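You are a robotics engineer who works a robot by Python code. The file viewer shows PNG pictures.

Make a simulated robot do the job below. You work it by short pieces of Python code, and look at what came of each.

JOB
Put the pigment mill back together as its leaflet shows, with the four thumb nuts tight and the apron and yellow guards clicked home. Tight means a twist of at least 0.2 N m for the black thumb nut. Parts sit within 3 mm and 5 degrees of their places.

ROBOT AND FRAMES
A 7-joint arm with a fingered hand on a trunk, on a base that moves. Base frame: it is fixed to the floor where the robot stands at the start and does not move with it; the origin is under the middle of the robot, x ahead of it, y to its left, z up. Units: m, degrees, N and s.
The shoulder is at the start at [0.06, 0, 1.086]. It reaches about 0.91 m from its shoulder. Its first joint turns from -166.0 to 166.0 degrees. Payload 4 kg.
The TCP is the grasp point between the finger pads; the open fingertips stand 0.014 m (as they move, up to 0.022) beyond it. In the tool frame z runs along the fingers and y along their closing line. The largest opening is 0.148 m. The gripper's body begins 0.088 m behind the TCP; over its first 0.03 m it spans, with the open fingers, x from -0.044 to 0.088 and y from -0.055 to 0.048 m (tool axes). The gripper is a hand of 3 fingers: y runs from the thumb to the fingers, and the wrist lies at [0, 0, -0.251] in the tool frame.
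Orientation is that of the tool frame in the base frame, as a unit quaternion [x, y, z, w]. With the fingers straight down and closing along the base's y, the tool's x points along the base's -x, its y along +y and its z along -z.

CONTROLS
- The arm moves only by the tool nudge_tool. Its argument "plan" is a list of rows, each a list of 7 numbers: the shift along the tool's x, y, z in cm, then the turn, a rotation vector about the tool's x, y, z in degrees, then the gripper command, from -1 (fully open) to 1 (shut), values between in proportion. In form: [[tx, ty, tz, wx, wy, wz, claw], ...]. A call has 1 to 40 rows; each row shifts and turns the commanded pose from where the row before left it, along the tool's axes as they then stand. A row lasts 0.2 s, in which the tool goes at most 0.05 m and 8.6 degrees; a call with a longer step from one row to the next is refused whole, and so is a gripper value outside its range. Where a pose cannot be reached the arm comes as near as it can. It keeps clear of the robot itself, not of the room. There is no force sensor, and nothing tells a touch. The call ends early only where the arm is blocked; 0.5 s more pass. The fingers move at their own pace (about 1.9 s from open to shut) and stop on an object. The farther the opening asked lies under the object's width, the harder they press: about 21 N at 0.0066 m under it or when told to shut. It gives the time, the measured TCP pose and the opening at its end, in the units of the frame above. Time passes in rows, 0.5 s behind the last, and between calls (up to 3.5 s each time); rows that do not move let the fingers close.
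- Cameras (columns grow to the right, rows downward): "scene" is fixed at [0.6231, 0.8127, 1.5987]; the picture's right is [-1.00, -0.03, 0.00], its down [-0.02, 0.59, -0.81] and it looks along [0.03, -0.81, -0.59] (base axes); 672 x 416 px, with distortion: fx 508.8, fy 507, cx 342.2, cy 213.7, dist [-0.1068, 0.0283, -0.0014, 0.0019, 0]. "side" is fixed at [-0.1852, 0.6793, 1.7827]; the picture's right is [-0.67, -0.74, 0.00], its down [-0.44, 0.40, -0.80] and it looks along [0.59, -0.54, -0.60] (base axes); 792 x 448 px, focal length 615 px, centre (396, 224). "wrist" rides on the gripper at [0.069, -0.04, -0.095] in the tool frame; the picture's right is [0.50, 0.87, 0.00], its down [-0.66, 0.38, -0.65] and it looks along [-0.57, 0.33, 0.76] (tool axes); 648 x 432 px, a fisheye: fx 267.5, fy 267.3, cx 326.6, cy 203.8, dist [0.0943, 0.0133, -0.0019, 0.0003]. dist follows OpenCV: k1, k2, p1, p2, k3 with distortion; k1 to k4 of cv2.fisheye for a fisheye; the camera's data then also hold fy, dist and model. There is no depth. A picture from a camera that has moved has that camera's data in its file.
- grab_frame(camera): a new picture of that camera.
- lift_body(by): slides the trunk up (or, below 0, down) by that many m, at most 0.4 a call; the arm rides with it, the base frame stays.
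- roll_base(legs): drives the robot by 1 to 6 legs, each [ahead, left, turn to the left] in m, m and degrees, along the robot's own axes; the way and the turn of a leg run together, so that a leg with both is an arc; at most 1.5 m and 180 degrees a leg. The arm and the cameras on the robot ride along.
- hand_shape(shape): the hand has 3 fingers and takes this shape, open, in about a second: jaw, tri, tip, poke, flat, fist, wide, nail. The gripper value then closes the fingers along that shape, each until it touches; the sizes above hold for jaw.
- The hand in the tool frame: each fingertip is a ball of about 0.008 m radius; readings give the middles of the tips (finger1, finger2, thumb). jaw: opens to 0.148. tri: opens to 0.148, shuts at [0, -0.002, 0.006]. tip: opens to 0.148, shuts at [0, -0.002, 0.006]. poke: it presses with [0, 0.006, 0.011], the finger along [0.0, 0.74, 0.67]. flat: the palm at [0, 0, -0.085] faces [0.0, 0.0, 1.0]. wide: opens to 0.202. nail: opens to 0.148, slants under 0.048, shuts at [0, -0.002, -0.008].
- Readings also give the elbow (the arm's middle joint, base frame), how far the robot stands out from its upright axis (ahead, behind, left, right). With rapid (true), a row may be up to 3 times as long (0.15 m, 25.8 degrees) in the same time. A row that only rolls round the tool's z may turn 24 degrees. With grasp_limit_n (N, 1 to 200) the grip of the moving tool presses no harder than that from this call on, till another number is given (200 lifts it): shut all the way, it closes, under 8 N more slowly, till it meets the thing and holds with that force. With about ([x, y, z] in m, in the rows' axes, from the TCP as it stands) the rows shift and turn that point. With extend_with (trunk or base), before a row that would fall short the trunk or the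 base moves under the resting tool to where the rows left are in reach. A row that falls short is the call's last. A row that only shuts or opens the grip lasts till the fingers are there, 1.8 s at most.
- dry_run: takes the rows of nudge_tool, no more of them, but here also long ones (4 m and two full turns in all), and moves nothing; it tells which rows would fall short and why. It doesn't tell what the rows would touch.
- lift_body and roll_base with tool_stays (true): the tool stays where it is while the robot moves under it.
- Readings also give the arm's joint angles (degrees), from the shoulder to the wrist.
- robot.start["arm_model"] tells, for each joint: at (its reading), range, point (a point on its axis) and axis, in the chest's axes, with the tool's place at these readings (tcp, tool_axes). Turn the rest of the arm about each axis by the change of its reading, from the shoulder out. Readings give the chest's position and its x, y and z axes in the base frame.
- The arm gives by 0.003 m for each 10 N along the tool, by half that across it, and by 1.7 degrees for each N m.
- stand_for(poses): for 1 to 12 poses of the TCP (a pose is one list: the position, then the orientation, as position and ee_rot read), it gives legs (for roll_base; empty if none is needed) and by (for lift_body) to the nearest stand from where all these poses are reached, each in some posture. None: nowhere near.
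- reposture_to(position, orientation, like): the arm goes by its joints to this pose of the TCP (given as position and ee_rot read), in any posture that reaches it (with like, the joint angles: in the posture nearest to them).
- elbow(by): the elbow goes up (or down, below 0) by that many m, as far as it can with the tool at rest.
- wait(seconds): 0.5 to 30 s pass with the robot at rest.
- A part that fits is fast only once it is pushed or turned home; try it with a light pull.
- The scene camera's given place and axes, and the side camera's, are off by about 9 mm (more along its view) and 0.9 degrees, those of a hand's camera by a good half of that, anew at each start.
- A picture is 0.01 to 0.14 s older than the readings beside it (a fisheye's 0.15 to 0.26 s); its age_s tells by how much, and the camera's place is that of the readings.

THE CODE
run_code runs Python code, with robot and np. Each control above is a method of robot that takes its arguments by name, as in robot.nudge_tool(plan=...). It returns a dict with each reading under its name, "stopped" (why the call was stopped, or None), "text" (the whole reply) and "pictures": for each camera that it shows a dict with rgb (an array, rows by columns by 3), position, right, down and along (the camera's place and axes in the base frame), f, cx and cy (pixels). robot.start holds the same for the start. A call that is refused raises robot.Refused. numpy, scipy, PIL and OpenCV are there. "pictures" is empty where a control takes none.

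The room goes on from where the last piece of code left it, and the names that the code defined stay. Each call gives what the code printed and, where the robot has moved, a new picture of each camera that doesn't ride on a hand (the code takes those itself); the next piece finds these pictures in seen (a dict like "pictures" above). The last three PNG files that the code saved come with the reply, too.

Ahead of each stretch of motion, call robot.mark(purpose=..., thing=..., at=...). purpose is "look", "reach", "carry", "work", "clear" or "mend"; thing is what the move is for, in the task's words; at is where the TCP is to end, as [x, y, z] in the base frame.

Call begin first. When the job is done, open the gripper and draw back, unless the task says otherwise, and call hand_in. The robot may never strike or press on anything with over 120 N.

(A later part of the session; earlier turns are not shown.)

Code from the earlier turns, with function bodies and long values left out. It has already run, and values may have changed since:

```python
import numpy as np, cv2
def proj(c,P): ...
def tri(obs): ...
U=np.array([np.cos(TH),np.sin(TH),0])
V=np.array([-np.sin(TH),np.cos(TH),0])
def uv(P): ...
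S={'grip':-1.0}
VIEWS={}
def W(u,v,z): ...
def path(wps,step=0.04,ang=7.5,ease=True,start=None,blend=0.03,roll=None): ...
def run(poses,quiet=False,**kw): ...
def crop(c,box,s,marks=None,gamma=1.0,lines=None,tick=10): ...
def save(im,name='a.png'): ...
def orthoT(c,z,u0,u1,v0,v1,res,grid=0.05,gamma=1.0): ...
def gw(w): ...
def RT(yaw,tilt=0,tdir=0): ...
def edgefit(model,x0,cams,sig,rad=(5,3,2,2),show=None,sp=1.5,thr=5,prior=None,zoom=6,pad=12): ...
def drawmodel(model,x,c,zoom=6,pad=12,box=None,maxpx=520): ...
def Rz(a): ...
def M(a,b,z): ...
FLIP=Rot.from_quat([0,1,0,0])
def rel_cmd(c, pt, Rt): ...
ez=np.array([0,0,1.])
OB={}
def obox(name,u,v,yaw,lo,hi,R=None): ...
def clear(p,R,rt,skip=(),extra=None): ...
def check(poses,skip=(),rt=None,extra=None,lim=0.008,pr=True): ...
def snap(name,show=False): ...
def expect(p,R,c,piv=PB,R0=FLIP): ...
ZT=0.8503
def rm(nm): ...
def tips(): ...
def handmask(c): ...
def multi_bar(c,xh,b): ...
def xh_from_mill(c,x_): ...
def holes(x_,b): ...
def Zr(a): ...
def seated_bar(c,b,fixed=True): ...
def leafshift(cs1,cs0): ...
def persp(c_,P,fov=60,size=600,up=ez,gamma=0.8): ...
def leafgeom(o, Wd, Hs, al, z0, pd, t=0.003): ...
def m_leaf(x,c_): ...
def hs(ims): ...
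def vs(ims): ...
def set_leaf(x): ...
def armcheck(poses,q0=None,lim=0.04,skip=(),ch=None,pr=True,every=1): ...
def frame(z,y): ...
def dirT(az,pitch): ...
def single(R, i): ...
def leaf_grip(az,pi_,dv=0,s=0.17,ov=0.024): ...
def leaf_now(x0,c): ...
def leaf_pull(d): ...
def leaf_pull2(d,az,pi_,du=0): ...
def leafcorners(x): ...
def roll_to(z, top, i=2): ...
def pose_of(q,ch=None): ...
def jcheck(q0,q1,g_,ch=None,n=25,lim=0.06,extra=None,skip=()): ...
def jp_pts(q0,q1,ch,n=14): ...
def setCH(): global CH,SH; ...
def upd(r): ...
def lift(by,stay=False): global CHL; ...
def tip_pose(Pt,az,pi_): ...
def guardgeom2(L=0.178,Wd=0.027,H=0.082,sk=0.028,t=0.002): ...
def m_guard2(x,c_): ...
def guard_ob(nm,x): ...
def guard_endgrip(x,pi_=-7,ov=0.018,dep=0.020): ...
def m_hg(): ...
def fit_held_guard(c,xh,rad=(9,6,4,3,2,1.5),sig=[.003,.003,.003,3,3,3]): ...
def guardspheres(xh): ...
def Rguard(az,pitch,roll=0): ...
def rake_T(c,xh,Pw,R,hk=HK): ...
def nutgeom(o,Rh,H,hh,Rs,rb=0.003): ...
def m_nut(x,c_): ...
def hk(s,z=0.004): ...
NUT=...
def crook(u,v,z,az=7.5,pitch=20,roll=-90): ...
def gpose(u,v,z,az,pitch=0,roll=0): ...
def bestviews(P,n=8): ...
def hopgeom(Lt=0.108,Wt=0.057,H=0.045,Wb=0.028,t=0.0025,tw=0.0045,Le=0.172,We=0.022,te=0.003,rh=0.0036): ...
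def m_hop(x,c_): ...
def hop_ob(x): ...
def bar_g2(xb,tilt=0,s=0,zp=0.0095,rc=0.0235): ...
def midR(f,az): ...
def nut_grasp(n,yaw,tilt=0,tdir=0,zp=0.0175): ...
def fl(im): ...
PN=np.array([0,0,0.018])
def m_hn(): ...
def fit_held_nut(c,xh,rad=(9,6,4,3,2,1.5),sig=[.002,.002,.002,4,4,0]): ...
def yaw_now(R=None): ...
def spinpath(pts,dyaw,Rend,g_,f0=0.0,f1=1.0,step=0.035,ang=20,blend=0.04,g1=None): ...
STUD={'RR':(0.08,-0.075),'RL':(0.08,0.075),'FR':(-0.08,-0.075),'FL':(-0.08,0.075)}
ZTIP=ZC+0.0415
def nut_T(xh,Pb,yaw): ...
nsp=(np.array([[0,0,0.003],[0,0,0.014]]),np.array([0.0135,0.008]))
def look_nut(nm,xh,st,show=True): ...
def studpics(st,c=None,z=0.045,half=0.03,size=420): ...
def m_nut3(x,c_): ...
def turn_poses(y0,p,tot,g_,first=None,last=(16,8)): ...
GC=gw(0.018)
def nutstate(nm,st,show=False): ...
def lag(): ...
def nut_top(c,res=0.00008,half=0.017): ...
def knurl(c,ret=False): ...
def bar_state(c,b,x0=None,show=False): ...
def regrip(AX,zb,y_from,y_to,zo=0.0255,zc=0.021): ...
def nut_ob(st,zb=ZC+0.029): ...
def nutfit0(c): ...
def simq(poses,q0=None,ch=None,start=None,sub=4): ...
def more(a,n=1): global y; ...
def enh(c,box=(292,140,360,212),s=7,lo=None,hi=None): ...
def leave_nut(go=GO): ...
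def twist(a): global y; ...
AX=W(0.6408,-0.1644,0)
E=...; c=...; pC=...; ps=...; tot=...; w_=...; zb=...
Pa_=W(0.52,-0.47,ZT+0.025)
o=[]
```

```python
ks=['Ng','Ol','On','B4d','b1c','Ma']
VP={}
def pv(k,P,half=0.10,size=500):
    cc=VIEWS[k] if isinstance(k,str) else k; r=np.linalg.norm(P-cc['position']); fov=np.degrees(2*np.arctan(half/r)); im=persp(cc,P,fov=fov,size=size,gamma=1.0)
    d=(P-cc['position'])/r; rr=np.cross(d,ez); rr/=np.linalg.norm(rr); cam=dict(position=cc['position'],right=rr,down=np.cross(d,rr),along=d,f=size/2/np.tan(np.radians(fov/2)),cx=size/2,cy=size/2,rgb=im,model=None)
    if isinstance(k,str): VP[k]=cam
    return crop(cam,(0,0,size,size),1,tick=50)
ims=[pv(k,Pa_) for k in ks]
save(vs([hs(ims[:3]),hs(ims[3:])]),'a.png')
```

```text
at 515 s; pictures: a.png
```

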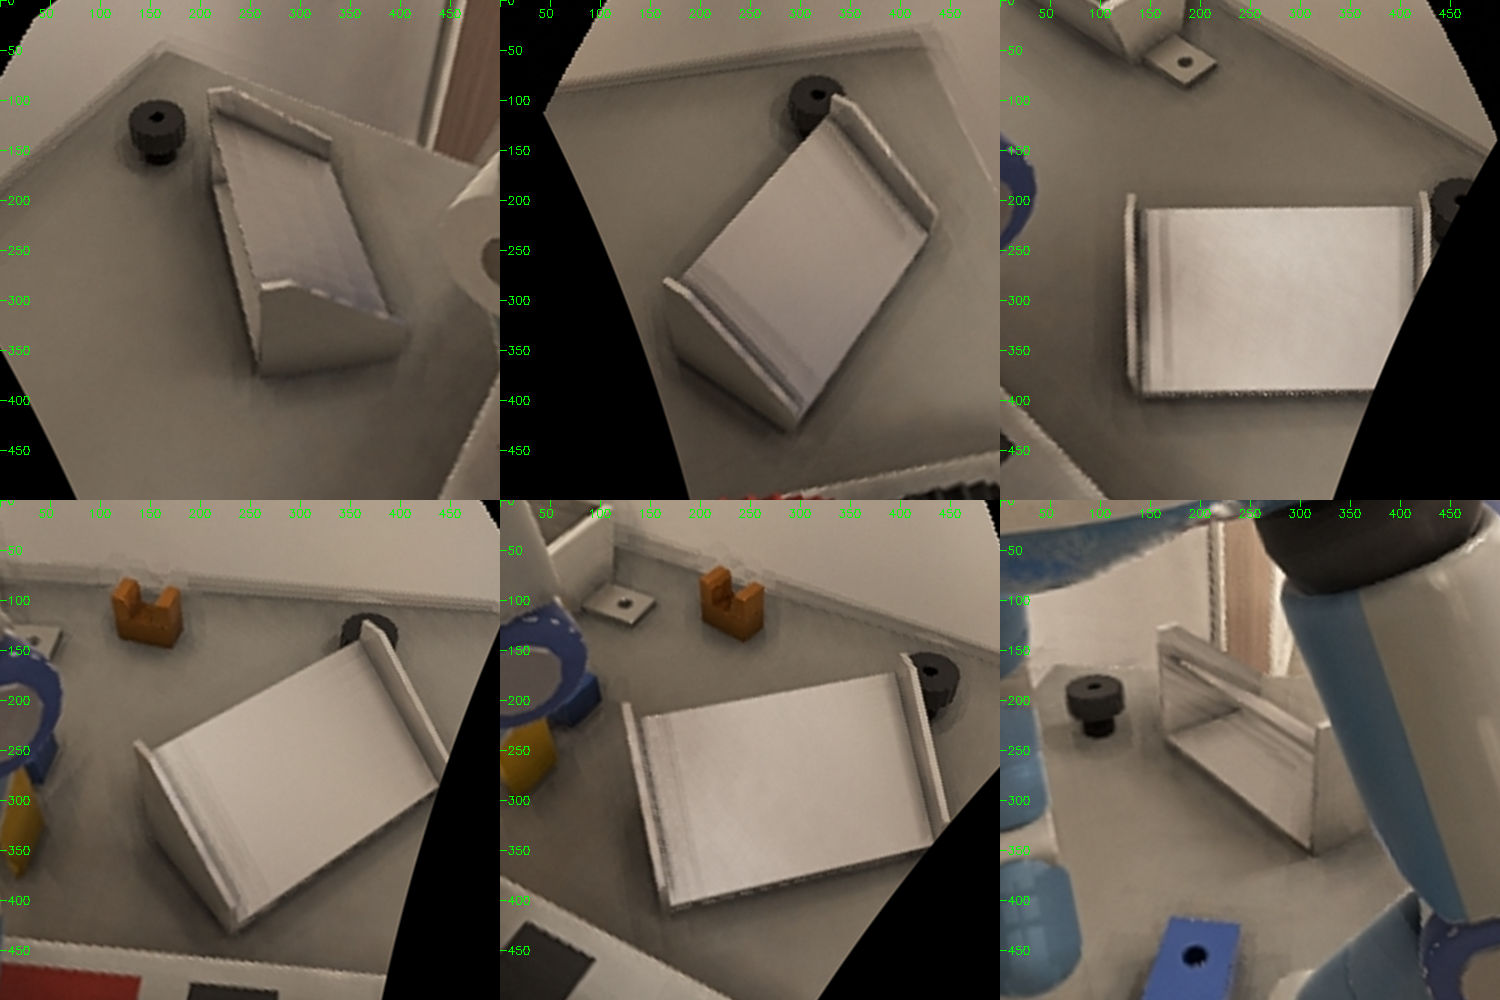

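```python
def T3(d):
    P,e=tri([(VP[k],np.array(v,float)) for k,v in d.items()]); return np.round(uv(P)-[0,0,ZT],4),e
pts={'LtopB':dict(Ng=(262,286),Ol=(166,281),On=(130,195),B4d=(138,243),b1c=(125,203),Ma=(315,228)),
'RtopB':dict(Ng=(208,92),Ol=(334,97),On=(423,193),B4d=(366,122),b1c=(405,155),Ma=(160,126)),
'LbotB':dict(Ng=(258,375),Ol=(172,335),B4d=(143,308),Ma=(313,352)),
'RbotB':dict(Ng=(213,183),Ma=(165,243)),
'LtopF':dict(Ng=(405,325),Ol=(295,413),B4d=(233,411)),
'RtopF':dict(Ng=(332,140),Ol=(436,215),b1c=(447,322)),
'LbotF':dict(Ng=(398,360),Ol=(293,430),B4d=(233,430)),
'plateTL':dict(Ol=(184,278),On=(143,209),B4d=(157,251),b1c=(141,217)),
'plateTR':dict(Ol=(330,119),On=(413,208),B4d=(360,143),b1c=(396,173)),
'plateBL':dict(Ol=(306,404),On=(143,389),B4d=(246,412),b1c=(171,403))}
for k,d in pts.items(): print(k,*T3(d))
```

```text
LtopB [ 0.5556 -0.4433  0.0567] [[1.1, 1.5], [-2.5, -0.5], [-0.7, -2.8], [2.0, -1.6], [2.9, 2.2], [2.3, 0.6]]
RtopB [ 0.4762 -0.5152  0.057 ] [[4.0, -1.3], [-1.6, -0.7], [-2.5, -3.9], [2.9, -0.5], [0.4, 1.6], [-1.9, 2.7]]
LbotB [ 0.5594 -0.4444  0.0103] [[-4.1, -5.0], [-6.7, 6.6], [1.8, 7.8], [-5.2, -6.9]]
RbotB [ 0.4747 -0.5171 -0.0007] [[1.7, 2.4], [-2.3, -1.9]]
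LtopF [ 0.5187 -0.4019  0.0204] [[1.4, 1.5], [-1.1, -0.1], [1.8, -1.8]]
RtopF [ 0.4397 -0.4741  0.0213] [[0.5, -0.6], [-1.3, -1.6], [-0.4, 2.1]]
LbotF [ 0.5193 -0.4026  0.0005] [[-1.2, -3.7], [-3.7, 0.8], [1.2, 3.5]]
plateTL [ 0.5492 -0.4431  0.0537] [[-1.0, 4.4], [-1.2, -2.3], [1.9, -2.0], [2.3, 0.4]]
plateTR [ 0.4775 -0.5134  0.0473] [[-1.8, -2.3], [-2.9, -1.7], [2.7, -0.7], [0.7, 3.9]]
plateBL [ 0.5139 -0.4031  0.0159] [[-0.5, 7.7], [-1.2, -4.3], [3.1, 1.5], [5.2, -4.3]]
at 515 s; pictures: none, as the robot has not moved
```

```python
def aprongeom(L=0.056,Wd=0.110,Hb=0.057,Hf=0.020,ft=0.012,t=0.003,pb=0.050,pf=0.014):
    E=[]; prof=[(-L/2,0),(L/2,0),(L/2,Hb),(L/2-ft,Hb),(-L/2,Hf)]
    for s in(-1,1):
        P=[np.array([x,s*Wd/2,z]) for x,z in prof]; E+=[(P[i],P[(i+1)%5]) for i in range(5)]
        P=[np.array([x,s*(Wd/2-t),z]) for x,z in prof]; E+=[(P[2],P[3]),(P[3],P[4])]
    E+=[(np.array([L/2-0.002,-Wd/2+t,pb]),np.array([L/2-0.002,Wd/2-t,pb])),(np.array([-L/2,-Wd/2+t,pf]),np.array([-L/2,Wd/2-t,pf]))]
    Bx=[]; n=10
    for i in range(n):
        x0=-L/2+L*i/n; h=min(Hb,Hf+(Hb-Hf)*(x0+L/2)/(L-ft))
        for s in(-1,1): Bx.append(((x0-0.0004*(i>0),min(s*Wd/2,s*(Wd/2-t)),0),(L/2,max(s*Wd/2,s*(Wd/2-t)),h)))
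        hp=pf+(pb-pf)*(x0+L/2)/(L-0.002); Bx.append(((x0,-Wd/2+t-0.001,hp-0.006),(x0+L/n+0.0006,Wd/2-t+0.001,hp)))
    return E,Bx
def m_apron(x,c_): return [(*aprongeom(*x[3:11]),W(x[0],x[1],ZT),Rz(x[2]))]
xa=np.array([0.4975,-0.4587,-48,0.056,0.110,0.057,0.020,0.012,0.003,0.050,0.014])
cams=[VIEWS[k] for k in ('Ng','Ol','On','B4d','b1c','Ma','Nj')]
xa,sd=edgefit(m_apron,xa,cams,[.002,.002,1,.003,.002,.002,.002,.002,0,.003,.003],rad=(3,2,1.5,1.2)); print(np.round(xa,4),np.round(sd*1000,2),edgefit.q)
ims=[drawmodel(m_apron,xa,cc,5,10,maxpx=500) for cc in cams[:6]]
save(vs([hs(ims[:3]),hs(ims[3:])]),'a.png')
ims=[pv(k,P,0.04,480) for k,P in (('Og',M(-0.105,-0.06,0.922)),('Og',M(-0.09,-0.105,0.922)),('Nc',M(0.09,-0.105,0.922)),('Op',M(-0.095,-0.04,0.922)),('Qg1',M(0.09,0.105,0.922)),('Ma',M(0.09,-0.105,0.922)))]
save(vs([hs(ims[:3]),hs(ims[3:])]),'b.png')
```

```text
[  0.4983  -0.4584 -47.5856   0.0574   0.1093   0.0586   0.0226   0.0121   0.003    0.0503   0.0099] [ 0.05  0.04 51.15  0.09  0.07  0.12  0.2   0.23  0.    0.09  0.14] (2037, 0.23514911281652717)
at 515 s; pictures: a.png, b.png
```

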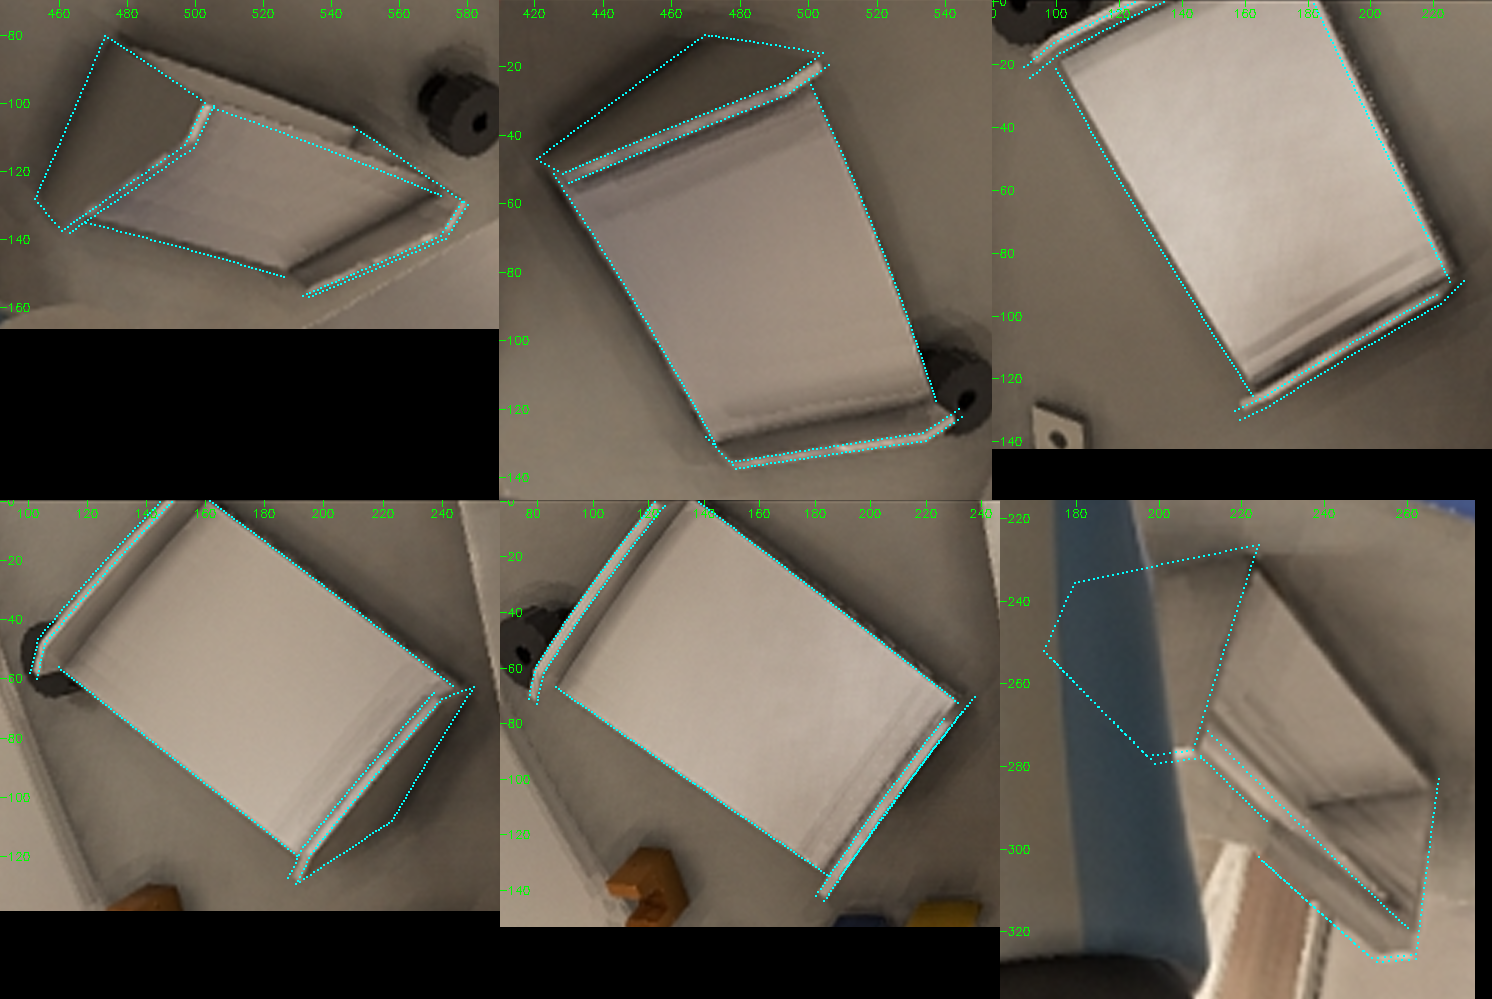

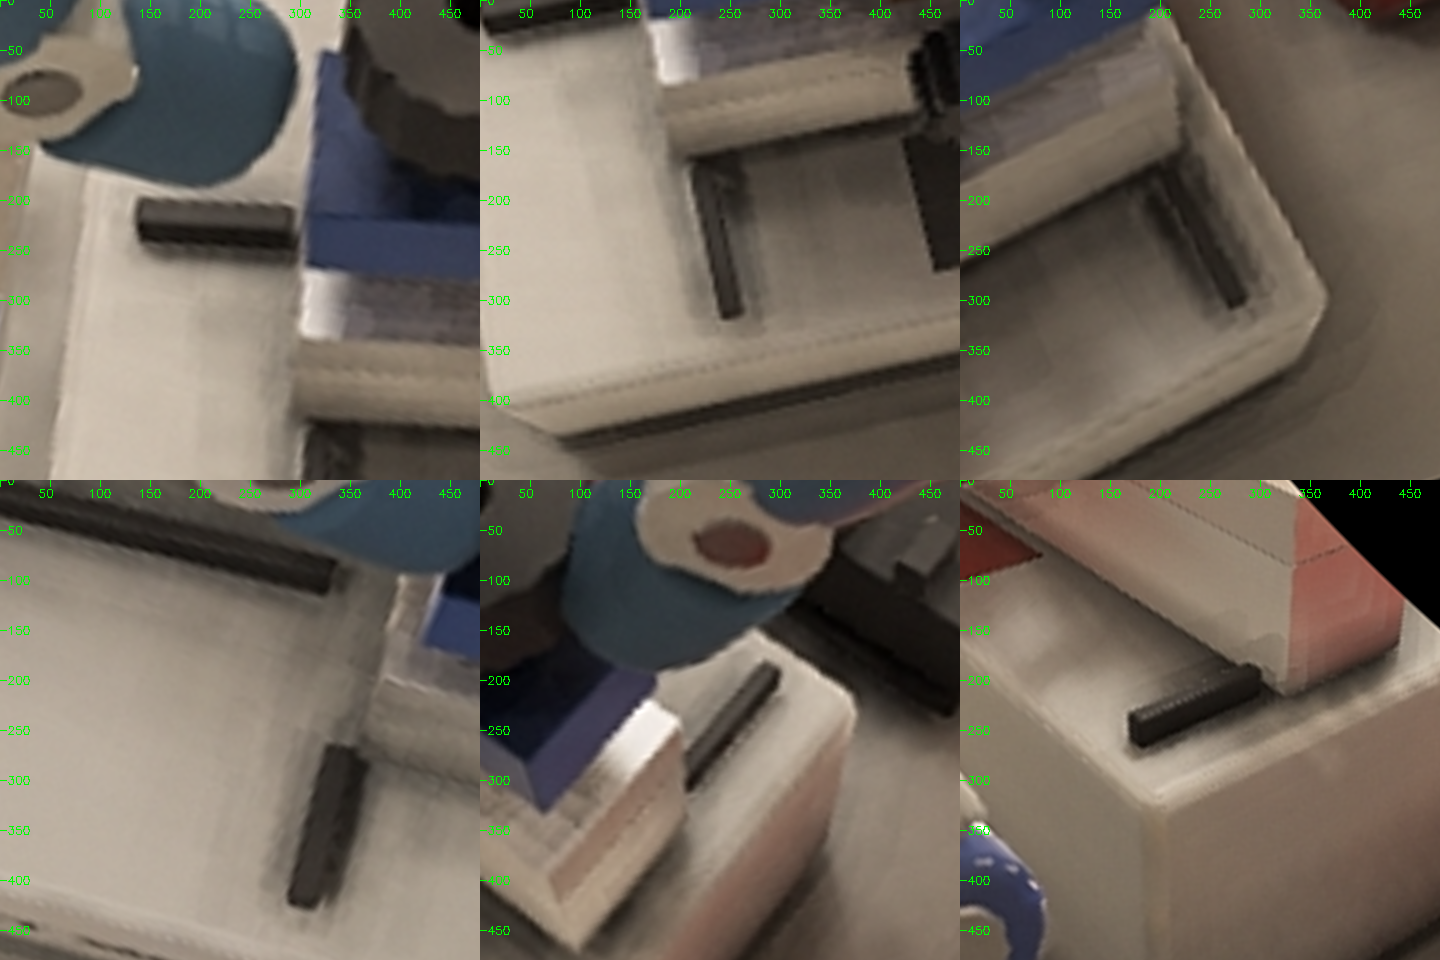

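```python
def apron_ob(x,nm='apron',z0=ZT):
    for k in [k for k in OB if k.startswith(nm)]: OB.pop(k)
    L,Wd,Hb,Hf,ft,t,pb,pf=x[3:11]; n=6
    for i in range(n):
        x0=-L/2+L*i/n; x1=x0+L/n; h=min(Hb,Hf+(Hb-Hf)*((x0+x1)/2+L/2)/(L-ft)); hp=pf+(pb-pf)*((x0+x1)/2+L/2)/L
        obox(nm+'P%d'%i,x[0],x[1],x[2],(x0,-Wd/2,z0),(x1,Wd/2,z0+hp))
        for s in(-1,1): obox(nm+'F%d%d'%(i,s),x[0],x[1],x[2],(x0,min(s*Wd/2,s*(Wd/2-t)),z0),(x1,max(s*Wd/2,s*(Wd/2-t)),z0+h))
apron_ob(xa)
xn3,sd=edgefit(m_nut,np.r_[NUT['nut3'],0,0.013,0.024,0.012,0.007],[VIEWS[k] for k in ('Ng','Ma','Nj','Qa')],[.003,.003,0,0,0,0,0],rad=(4,3,2,1.5)); print(xn3,sd); NUT['nut3']=xn3[:2]
res=[]
for yaw in range(0,360,10):
    for tilt in (0,5,10,15):
        for tdir in (range(0,360,45) if tilt else [0]):
            p,R=nut_grasp(NUT['nut3'],yaw,tilt,tdir); d=clear(p,R,0.0255,skip=('nut3','table')); k=min(d,key=d.get); res.append((round(d[k]*1000,1),yaw,tilt,tdir,k))
for tl in (0,5,10,15): print(tl,sorted([r for r in res if r[2]==tl],reverse=True)[:8])
```

```text
[ 0.4701 -0.55    0.      0.013   0.024   0.012   0.007 ] [0.0002 0.0002 0.     0.     0.     0.     0.    ]
0 [(np.float64(-0.1), 200, 0, 0, 'wallR'), (np.float64(-0.8), 320, 0, 0, 'wallR'), (np.float64(-5.6), 270, 0, 0, 'wallR'), (np.float64(-5.6), 210, 0, 0, 'wallR'), (np.float64(-5.6), 150, 0, 0, 'wallR'), (np.float64(-6.3), 330, 0, 0, 'wallR'), (np.float64(-7.7), 190, 0, 0, 'apronF4-1'), (np.float64(-8.3), 310, 0, 0, 'apronF4-1')]
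5 [(np.float64(-0.1), 200, 5, 0, 'wallR'), (np.float64(-0.3), 200, 5, 315, 'apronF3-1'), (np.float64(-0.8), 320, 5, 0, 'wallR'), (np.float64(-1.0), 210, 5, 270, 'wallR'), (np.float64(-1.5), 320, 5, 315, 'apronF3-1'), (np.float64(-1.7), 330, 5, 270, 'wallR'), (np.float64(-2.3), 210, 5, 225, 'wallR'), (np.float64(-2.4), 210, 5, 315, 'wallR')]
10 [(np.float64(2.7), 330, 10, 270, 'apronF3-1'), (np.float64(2.5), 210, 10, 270, 'apronF3-1'), (np.float64(1.1), 210, 10, 225, 'apronF3-1'), (np.float64(0.8), 210, 10, 315, 'wallR'), (np.float64(0.5), 330, 10, 225, 'apronF3-1'), (np.float64(0.1), 330, 10, 315, 'wallR'), (np.float64(0.1), 220, 10, 270, 'wallR'), (np.float64(-0.1), 200, 10, 0, 'wallR')]
15 [(np.float64(5.4), 220, 15, 270, 'wallR'), (np.float64(4.6), 340, 15, 270, 'wallR'), (np.float64(4.1), 210, 15, 315, 'wallR'), (np.float64(3.4), 330, 15, 315, 'wallR'), (np.float64(3.0), 250, 15, 270, 'wallR'), (np.float64(3.0), 230, 15, 270, 'wallR'), (np.float64(3.0), 130, 15, 270, 'wallR'), (np.float64(3.0), 110, 15, 270, 'wallR')]
at 515 s; pictures: none, as the robot has not moved
```

```python
save([orthoT(VIEWS[k],ZT,0.40,0.62,-0.66,-0.48,0.0004,grid=0.02) for k in ('B4d','Ol','Ng')],'a.png')
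w=OB['wallR']; OB['wallR']=(w[0],w[1],w[2],np.array([2,-0.608,2.]))
res=[]
for yaw in list(range(190,225,3))+list(range(310,345,3)):
    for tilt in (0,3,6):
        for tdir in (range(0,360,45) if tilt else [0]):
            p,R=nut_grasp(NUT['nut3'],yaw,tilt,tdir); d=clear(p,R,0.025,skip=('nut3','table')); k=min(d,key=d.get); res.append((round(float(d[k])*1000,1),yaw,tilt,tdir,k))
for tl in (0,3,6): print(tl,sorted([r for r in res if r[2]==tl],reverse=True)[:6])
```

```text
0 [(2.2, 205, 0, 0, 'wallR'), (1.6, 325, 0, 0, 'wallR'), (1.5, 202, 0, 0, 'apronF4-1'), (0.9, 322, 0, 0, 'apronF3-1'), (0.6, 208, 0, 0, 'wallR'), (0.0, 328, 0, 0, 'wallR')]
3 [(3.8, 205, 3, 315, 'apronF3-1'), (3.4, 208, 3, 270, 'wallR'), (3.3, 202, 3, 0, 'apronF4-1'), (2.7, 328, 3, 270, 'wallR'), (2.7, 325, 3, 315, 'apronF3-1'), (2.6, 208, 3, 225, 'wallR')]
6 [(4.8, 211, 6, 270, 'wallR'), (4.5, 208, 6, 315, 'wallR'), (4.1, 331, 6, 270, 'wallR'), (3.9, 202, 6, 0, 'wallR'), (3.8, 328, 6, 315, 'wallR'), (3.5, 214, 6, 270, 'wallR')]
at 515 s; pictures: a.png
```

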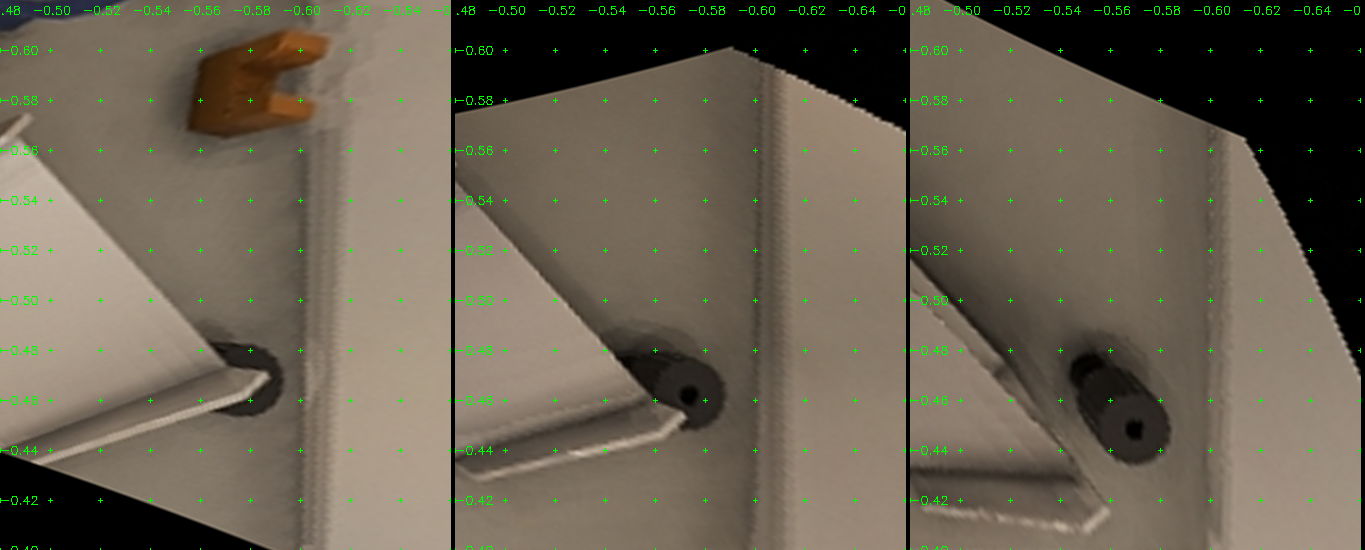

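```python
w=OB['wallR']; OB['wallR']=(w[0],w[1],w[2],np.array([2,-0.606,2.]))
go=gw(0.035)
def plan_n3(yaw,f0,f1,g0,g1):
    sv=(S['cp'].copy(),S['cR'],S['grip']); p0=S['cp'].copy()
    pg,Rg=nut_grasp(NUT['nut3'],yaw,6,270); zt=Rg.apply([0,0,1])
    a=leave_nut(go); S['cp']=a[-1][0]
    b=spinpath([p0+0.05*ez,W(0.56,-0.36,1.075),pg-0.14*zt+0.01*V,pg-0.07*zt],yaw-115,Rg,go,f0=f0,f1=f1,step=0.045,ang=20)
    S['cp'],S['cR']=b[-1][:2]; c_=path([(pg,Rg,go)],step=0.02); S['cp']=pg
    pe,Re=nut_T(np.array([-0.0003,-0.0008,0.0025,0,0,0]),M(*STUD['FL'],ZTIP+0.007),440)
    d_=spinpath([pg-0.10*zt,W(0.485,-0.45,1.05),W(0.49,-0.30,1.065),pe+0.02*ez,pe],440-yaw,Re,GC,f0=g0,f1=g1,step=0.045,ang=8)
    S['cp'],S['cR'],S['grip']=sv; return a,b,c_,d_,pe
for yaw in (331,211):
    a,b,c_,d_,pe=plan_n3(yaw,0.08,0.7,0.25,0.95)
    Q,E,w_=simq(a+b+c_+d_+turn_poses(440,pe,320,GC)+turn_poses(120,pe,-320,GC),sub=2); n1=len(a+b+c_); n2=n1+len(d_)
    print(yaw,len(b),len(d_),'at nut',np.round(Q[n1-1]),np.round(E[n1-1],2),'at stud',np.round(Q[n2-1]),np.round(E[n2-1],2),'min v',E[:,1].min().round(3),'strokes',np.round(Q[n2:].min(0)),np.round(Q[n2:].max(0)),round(w_*1000,2))
    check(b+c_,lim=0.012,skip=('nut3','table'))
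```

```text
331 17 19 at nut [  35.   36.   -8.  120.    0.   20. -102.] [ 0.36 -0.4   1.4 ] at stud [   1.    5.   20.  130.   -3.   45. -149.] [ 0.24 -0.25  1.48] min v -0.397 strokes [ -19.    5.   -0.  130.   -3.   45. -149.] [  1.   5.  20. 130.   0.  45. 169.] 0.0
clearance mm {'wallR': (1.8, 21), 'NRL': (11.9, 0), 'apronF1-1': (11.1, 21), 'apronP2': (9.9, 21), 'apronF2-1': (6.0, 21), 'apronP3': (7.6, 21), 'apronF3-1': (4.9, 21), 'apronP4': (7.9, 21), 'apronF4-1': (7.1, 20), 'apronP5': (10.3, 20), 'apronF5-1': (9.4, 19)}
211 13 34 at nut [ 28.  36. -17. 120.  15.  21.   5.] [ 0.38 -0.38  1.4 ] at stud [  -9.    5.    9.  130.   -1.   45. -150.] [ 0.24 -0.25  1.48] min v -0.379 strokes [ -28.    5.  -10.  130.   -1.   45. -150.] [ -9.   5.   9. 130.   1.  45. 167.] 0.0
clearance mm {'wallR': (2.5, 17), 'NRL': (12.0, 0), 'apronF2-1': (7.6, 17), 'apronP3': (9.2, 17), 'apronF3-1': (5.4, 17), 'apronP4': (7.7, 17), 'apronF4-1': (6.7, 16), 'apronP5': (9.7, 16), 'apronF5-1': (9.0, 15)}
at 515 s; pictures: none, as the robot has not moved
```

```python
a,b,c_,d_,pe=plan_n3(331,0.08,0.7,0.25,0.95)
robot.mark(purpose='reach',thing='fourth black thumb nut',at=[float(x) for x in c_[-1][0]])
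run(a,quiet=True); assert run(b+[b[-1]]*3,rapid=True)
c=snap('Sa'); print('elbow',uv(np.array(S['r']['elbow'])))
xn,sdn=edgefit(m_nut,np.r_[NUT['nut3'],0,0.013,0.024,0.012,0.007],[c],[.004,.004,0,0,0,0,0],rad=(9,6,4,3,2,1.5)); print(xn,sdn,edgefit.q)
x2,sd=edgefit(m_apron,xa,[c],[.003,.003,2]+[0]*8,rad=(6,4,3,2,1.5)); print(x2[:3],edgefit.q)
save([drawmodel(lambda x,c_:m_nut(xn,c_)+m_apron(x2,c_),None,c,1.6,box=(0,0,648,432),maxpx=1100),orthoT(c,ZT,0.40,0.56,-0.64,-0.50,0.0004,grid=0.02)],'a.png')
```

```text
t 520.4 stop None p [ 0.5982 -0.3968  0.942 ] err mm [-0.4 -1.2 -1.4] deg [-0.05  0.1  -0.06] w 0.0348 q [33.3, 25.2, -8.6, 121.1, -2.0, 30.1, -100.1] trunk [-0.584, 0.006]
elbow [ 0.3191 -0.3689  1.4374]
[ 0.4712 -0.5485  0.      0.013   0.024   0.012   0.007 ] [0.0001 0.0001 0.     0.     0.     0.     0.    ] (66, 0.22741391099421804)
[  0.4963  -0.459  -46.8946] (210, 0.25320435866462526)
at 520 s; pictures: scene, side, a.png
```

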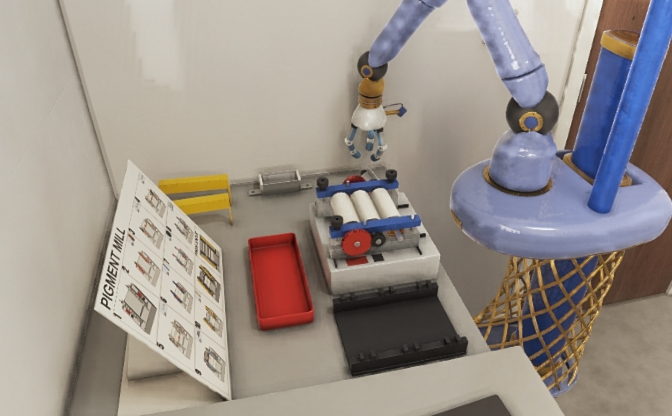

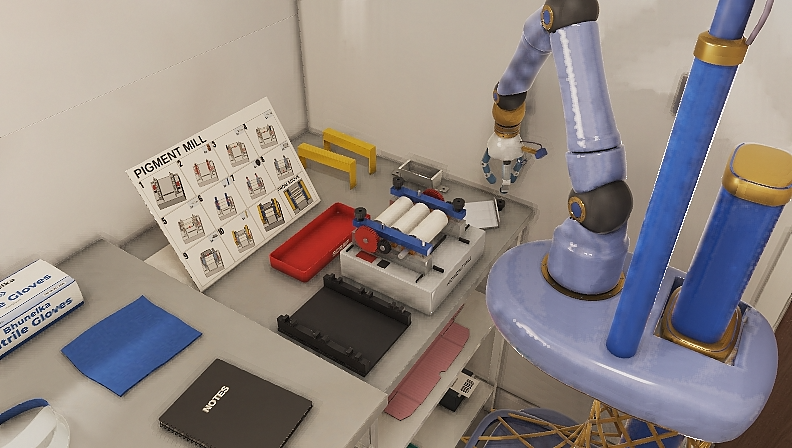

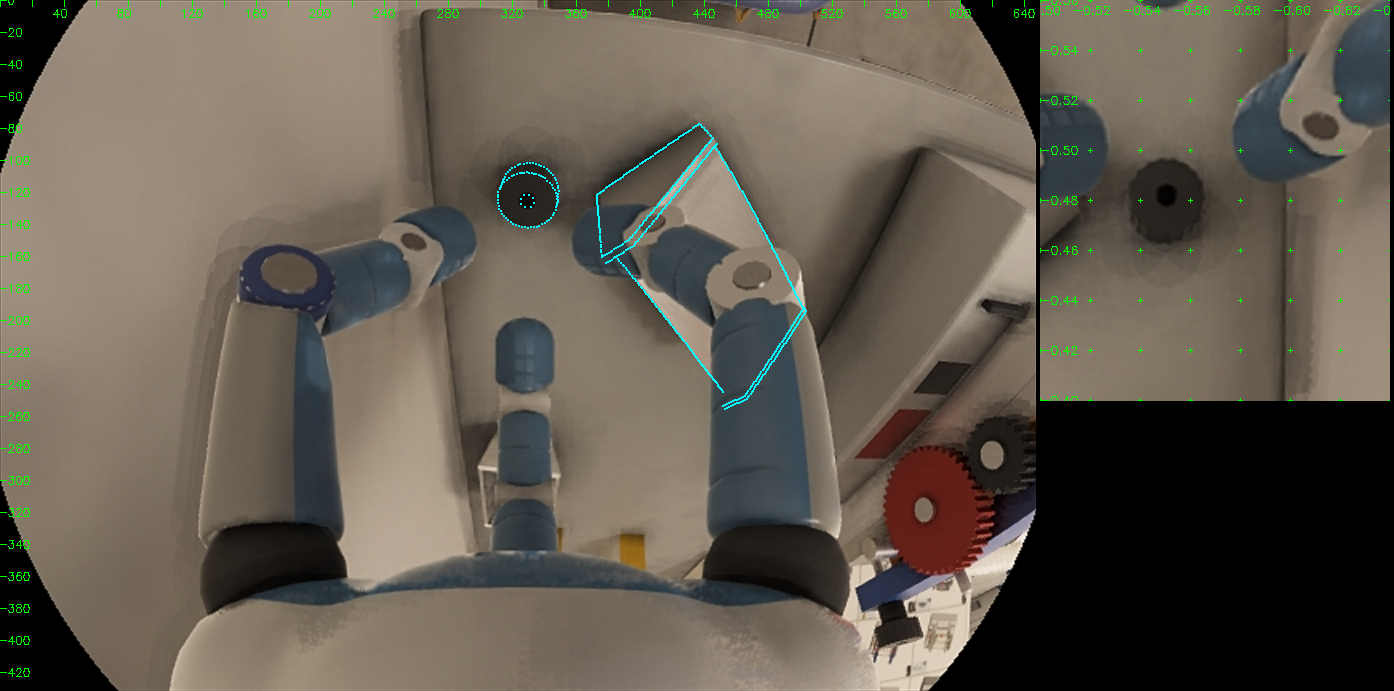

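```python
NUT['nut3']=np.array([0.4707,-0.5488])
pg,Rg=nut_grasp(NUT['nut3'],331,6,270); pc,Rc_=rel_cmd(c,pg,Rg); zt=Rg.apply([0,0,1])
ps=path([(pc-0.03*zt+0.0005*V,Rc_,go),(pc,Rc_,go)],step=0.015,blend=0.01)
assert run(ps+[ps[-1]]); print(tips())
c=snap('Sb')
xn,sdn=edgefit(m_nut,np.r_[NUT['nut3'],0,0.013,0.024,0.012,0.007],[c],[.003,.003,0,0,0,0,0],rad=(7,4,3,2,1.5)); print(xn,edgefit.q, uv(c['P']+c['Rt'].apply([0,0,0.006])))
x2,sd=edgefit(m_apron,xa,[c],[.003,.003,2]+[0]*8,rad=(6,4,3,2,1.5)); print(x2[:3],edgefit.q)
save(drawmodel(lambda x,c_:m_nut(xn,c_)+m_apron(x2,c_),None,c,1.6,box=(0,0,648,432),maxpx=1100),'a.png')
```

```text
t 522.0 stop None p [ 0.601  -0.4026  0.8741] err mm [-0.3 -2.  -1.3] deg [-0.03 -0.24  0.02] w 0.0348 q [35.6, 35.4, -6.9, 120.5, -1.4, 20.2, -100.6] trunk [-0.584, 0.006]
[[22.7, 11.9, 5.0], [-22.3, 13.3, 6.3], [0.2, -24.3, 6.3]]
[ 0.4703 -0.5488  0.      0.013   0.024   0.012   0.007 ] (118, 0.2753210340318341) [ 0.4708 -0.5496  0.8682]
[  0.4965  -0.4596 -47.8143] (202, 0.26675741296701533)
at 522 s; pictures: scene, side, a.png
```

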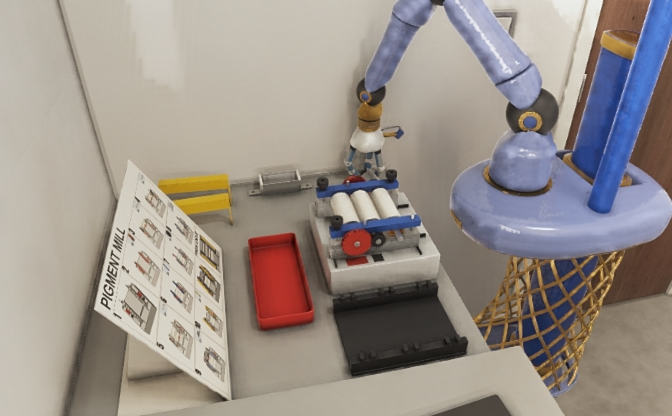

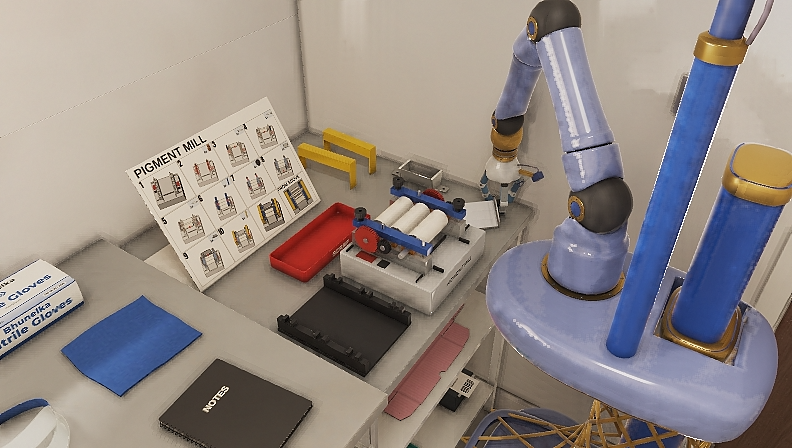

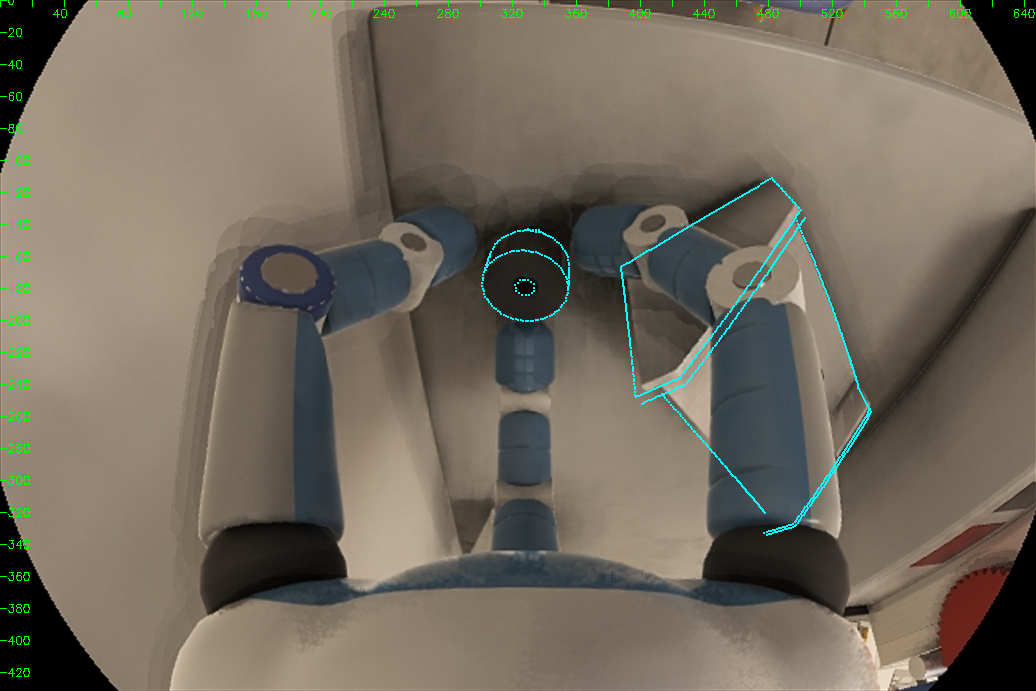

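```python
p0=S['cp']+0.0008*V
run([(p0,Rc_,gw(0.028)),(p0,Rc_,GC)]); lag(); print(tips())
c=snap('Sc'); xh0=expect(W(*NUT['nut3'],ZT+0.002),RT(331)*FLIP,c,PN,FLIP); print(xh0)
xh=fit_held_nut(c,np.r_[xh0[:3],xh0[3:5]*0.6,0])
save([crop(c,(250,100,410,250),4,gamma=0.6),drawmodel(m_hn(),xh,c,4,box=(250,100,410,250),maxpx=700)],'a.png')
```

```text
t 523.3 stop None p [ 0.6002 -0.4021  0.8752] err mm [-0.9 -2.2 -0.2] deg [-0.03 -0.24  0.02] w 0.0285 q [35.5, 35.1, -6.9, 120.8, -1.4, 20.1, -100.5] trunk [-0.584, 0.006]
lag [ 4.1  2.  -1.1] centre [ 0.8 -1.1]
[[15.2, 8.6, 4.1], [-14.5, 7.0, 3.3], [0.5, -18.5, 3.9]]
[-0.0002  0.0004  0.0048 -5.1851  3.2042  0.0149]
held [ 1.1341 -0.1644  4.0969] [-4.0151  0.3834  0.    ] (63, 0.24018346706669727) sd [0.336  0.2063 0.5757] [1.4788 1.0358] world [ 0.4698 -0.5493  0.853 ] z [-0.0331  0.0417  0.9986]
tips on nut r,z [[16.6, 17.3], [17.2, 18.4], [18.3, 19.5]]
at 523 s; pictures: scene, side, a.png
```

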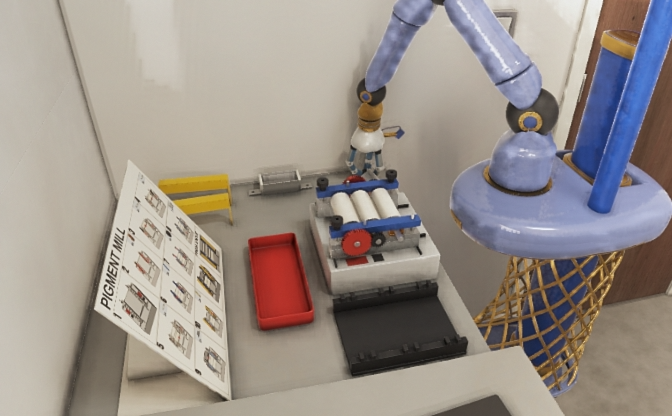

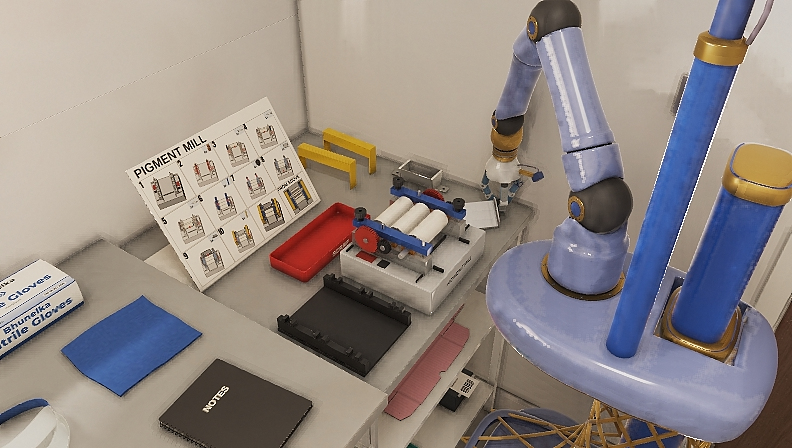

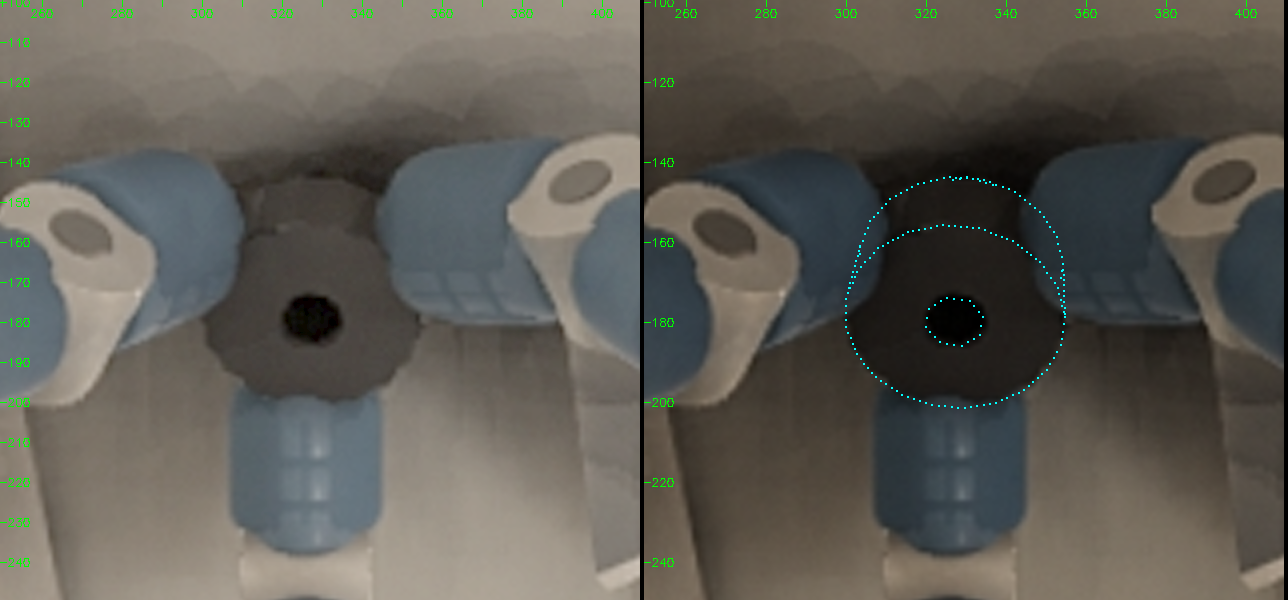

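```python
rm('nut3')
xh=np.array([0.0008,-0.0008,0.0038,-2.5,1.2,0]); pg=S['cp'].copy()
pe,Re=nut_T(xh,M(*STUD['FL'],ZTIP+0.007),440)
ps=spinpath([pg-0.10*zt,W(0.485,-0.45,1.05),W(0.49,-0.30,1.065),pe+0.02*ez,pe],440-331,Re,GC,f0=0.25,f1=0.95,step=0.045,ang=8)
cl=check(ps,rt=0.017,extra=nsp,lim=0.012,skip=('table',)); Q,E,w_=simq(ps,sub=3); print(len(ps),np.round(Q[-1]),E[:,1].min(),w_)
assert cl>0.002 and w_<0.0005 and abs(Q[-1][2])<45
robot.mark(purpose='carry',thing='fourth black thumb nut',at=[float(x) for x in pe])
assert run(ps+[ps[-1]]*2); print('elbow',uv(np.array(S['r']['elbow'])))
c,xh,d=look_nut('Sd',xh,'FL'); lag(); print(np.round((nutfit0(c)-np.r_[STUD['FL'],ZTIP])*1000,2),uv(M(*STUD['FL'],ZTIP)))
save(studpics('FL',c,z=0.05),'b.png')
```

```text
clearance mm {'studNL': (8.3, 18), 'apronF3-1': (7.4, 0), 'apronP4': (10.2, 0), 'apronF4-1': (5.1, 0), 'apronP5': (8.0, 0), 'apronF5-1': (7.0, 0)}
19 [   2.    3.   21.  132.   -2.   42. -149.] -0.3866765865759622 3.848248685189023e-07
t 527.8 stop None p [ 0.5035 -0.0282  1.0276] err mm [-2.2 -1.5 -1.4] deg [-0.12  0.25 -0.01] w 0.0279 q [1.7, 3.2, 21.0, 132.6, -1.9, 41.8, -149.2] trunk [-0.584, 0.006]
elbow [ 0.2317 -0.2547  1.4849]
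held [ 2.1478 -0.0988  3.4338] [-2.941   1.9142  0.    ] (70, 0.26404743728340285) sd [0.2961 0.2066 0.5433] [1.1522 0.5654] world [ 0.4774 -0.1645  1.0062] z [0.013  0.0108 0.9999]
tips on nut r,z [[16.9, 16.7], [18.1, 18.9], [16.7, 18.8]]
mill [0.485 0.36 ] -0.0057092722332384716 1.8113013272288292 [-0.0191 -0.11  ] (155, 0.2264052098242805)
part vs seat mm [-3.71 -2.28  4.44] deg [ 0.09  1.13 80.62]
[[16.4, 9.0, 3.8], [-13.8, 8.5, 2.6], [-0.5, -16.6, 3.6]] defl [-1.9571 -1.0122 -1.2433]
lag [-0.4  2.3 -6.5] centre [1.4 0.5]
[-3.44 -2.08  4.5 ] [ 0.4807 -0.1626  1.0002]
at 528 s; pictures: scene, side, a.png, b.png
```

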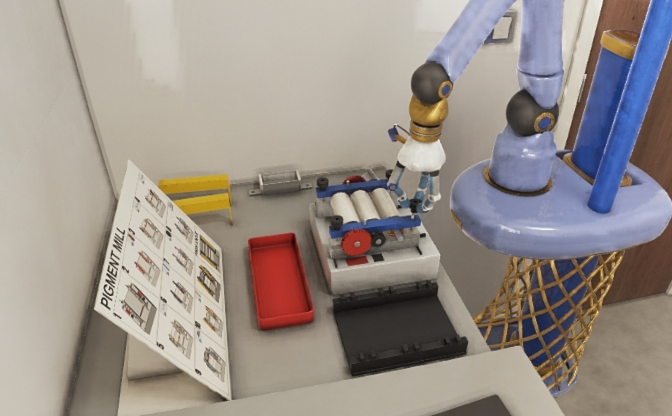

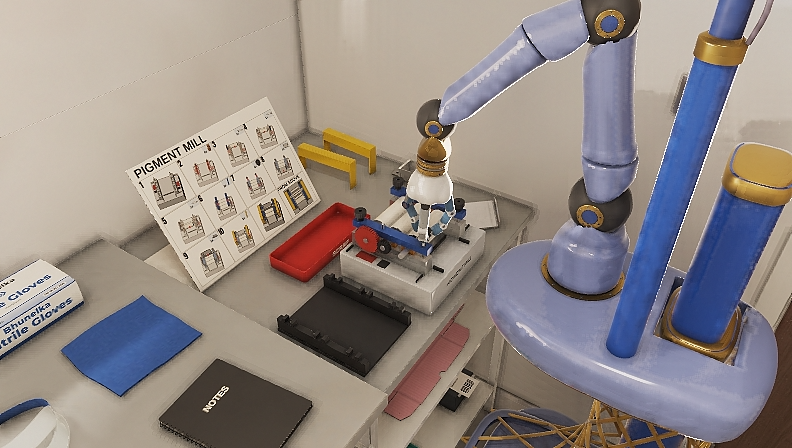

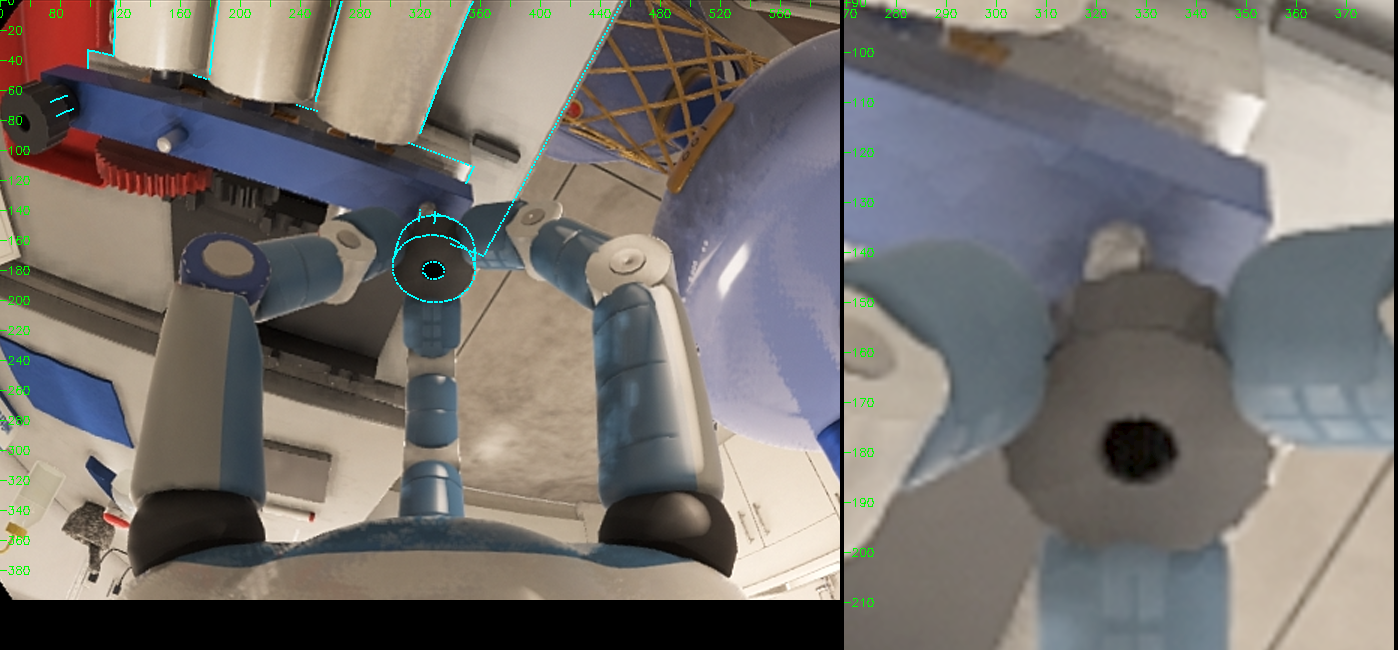

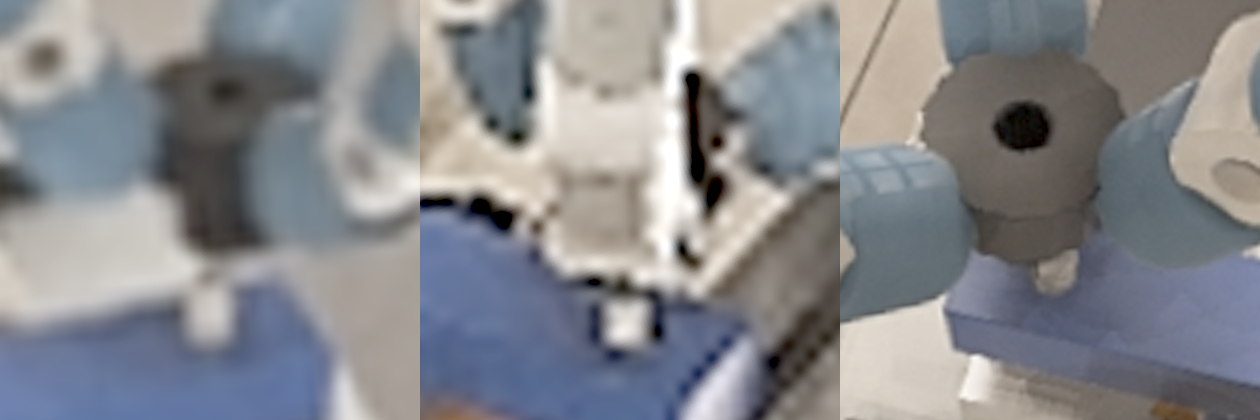

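```python
p1=S['cp']+0.0029*U+0.0016*V-0.002*ez
run([(p1+0.001*ez,S['cR'],GC),(p1,S['cR'],GC),(p1,S['cR'],GC)])
c,xh,d=look_nut('Se',xh,'FL'); print(np.round((nutfit0(c)-np.r_[STUD['FL'],ZTIP])*1000,2))
```

```text
t 528.6 stop None p [ 0.5057 -0.0262  1.0265] err mm [-2.4 -1.8 -0.5] deg [-0.12  0.25 -0.08] w 0.0279 q [1.6, 4.0, 21.0, 132.1, -2.2, 41.6, -148.8] trunk [-0.584, 0.006]
held [ 2.1353 -0.1061  3.445 ] [-3.2867  1.8567  0.    ] (70, 0.247811284300381) sd [0.3042 0.2123 0.5559] [1.1057 0.5509] world [ 0.4799 -0.1631  1.0048] z [0.0194 0.0076 0.9998]
tips on nut r,z [[16.9, 16.7], [18.1, 18.9], [16.7, 18.9]]
mill [0.14   0.3261] 0.01856167358689287 0.6672517549373848 [0.1072 0.061 ] (164, 0.17568775183987712)
part vs seat mm [-0.99 -0.64  3.74] deg [ 0.27  1.25 80.53]
[[16.4, 9.0, 3.8], [-13.8, 8.5, 2.6], [-0.5, -16.6, 3.6]] defl [-2.1548 -1.3266 -0.6682]
[-0.64 -0.43  3.68]
at 529 s; pictures: scene, side, a.png
```

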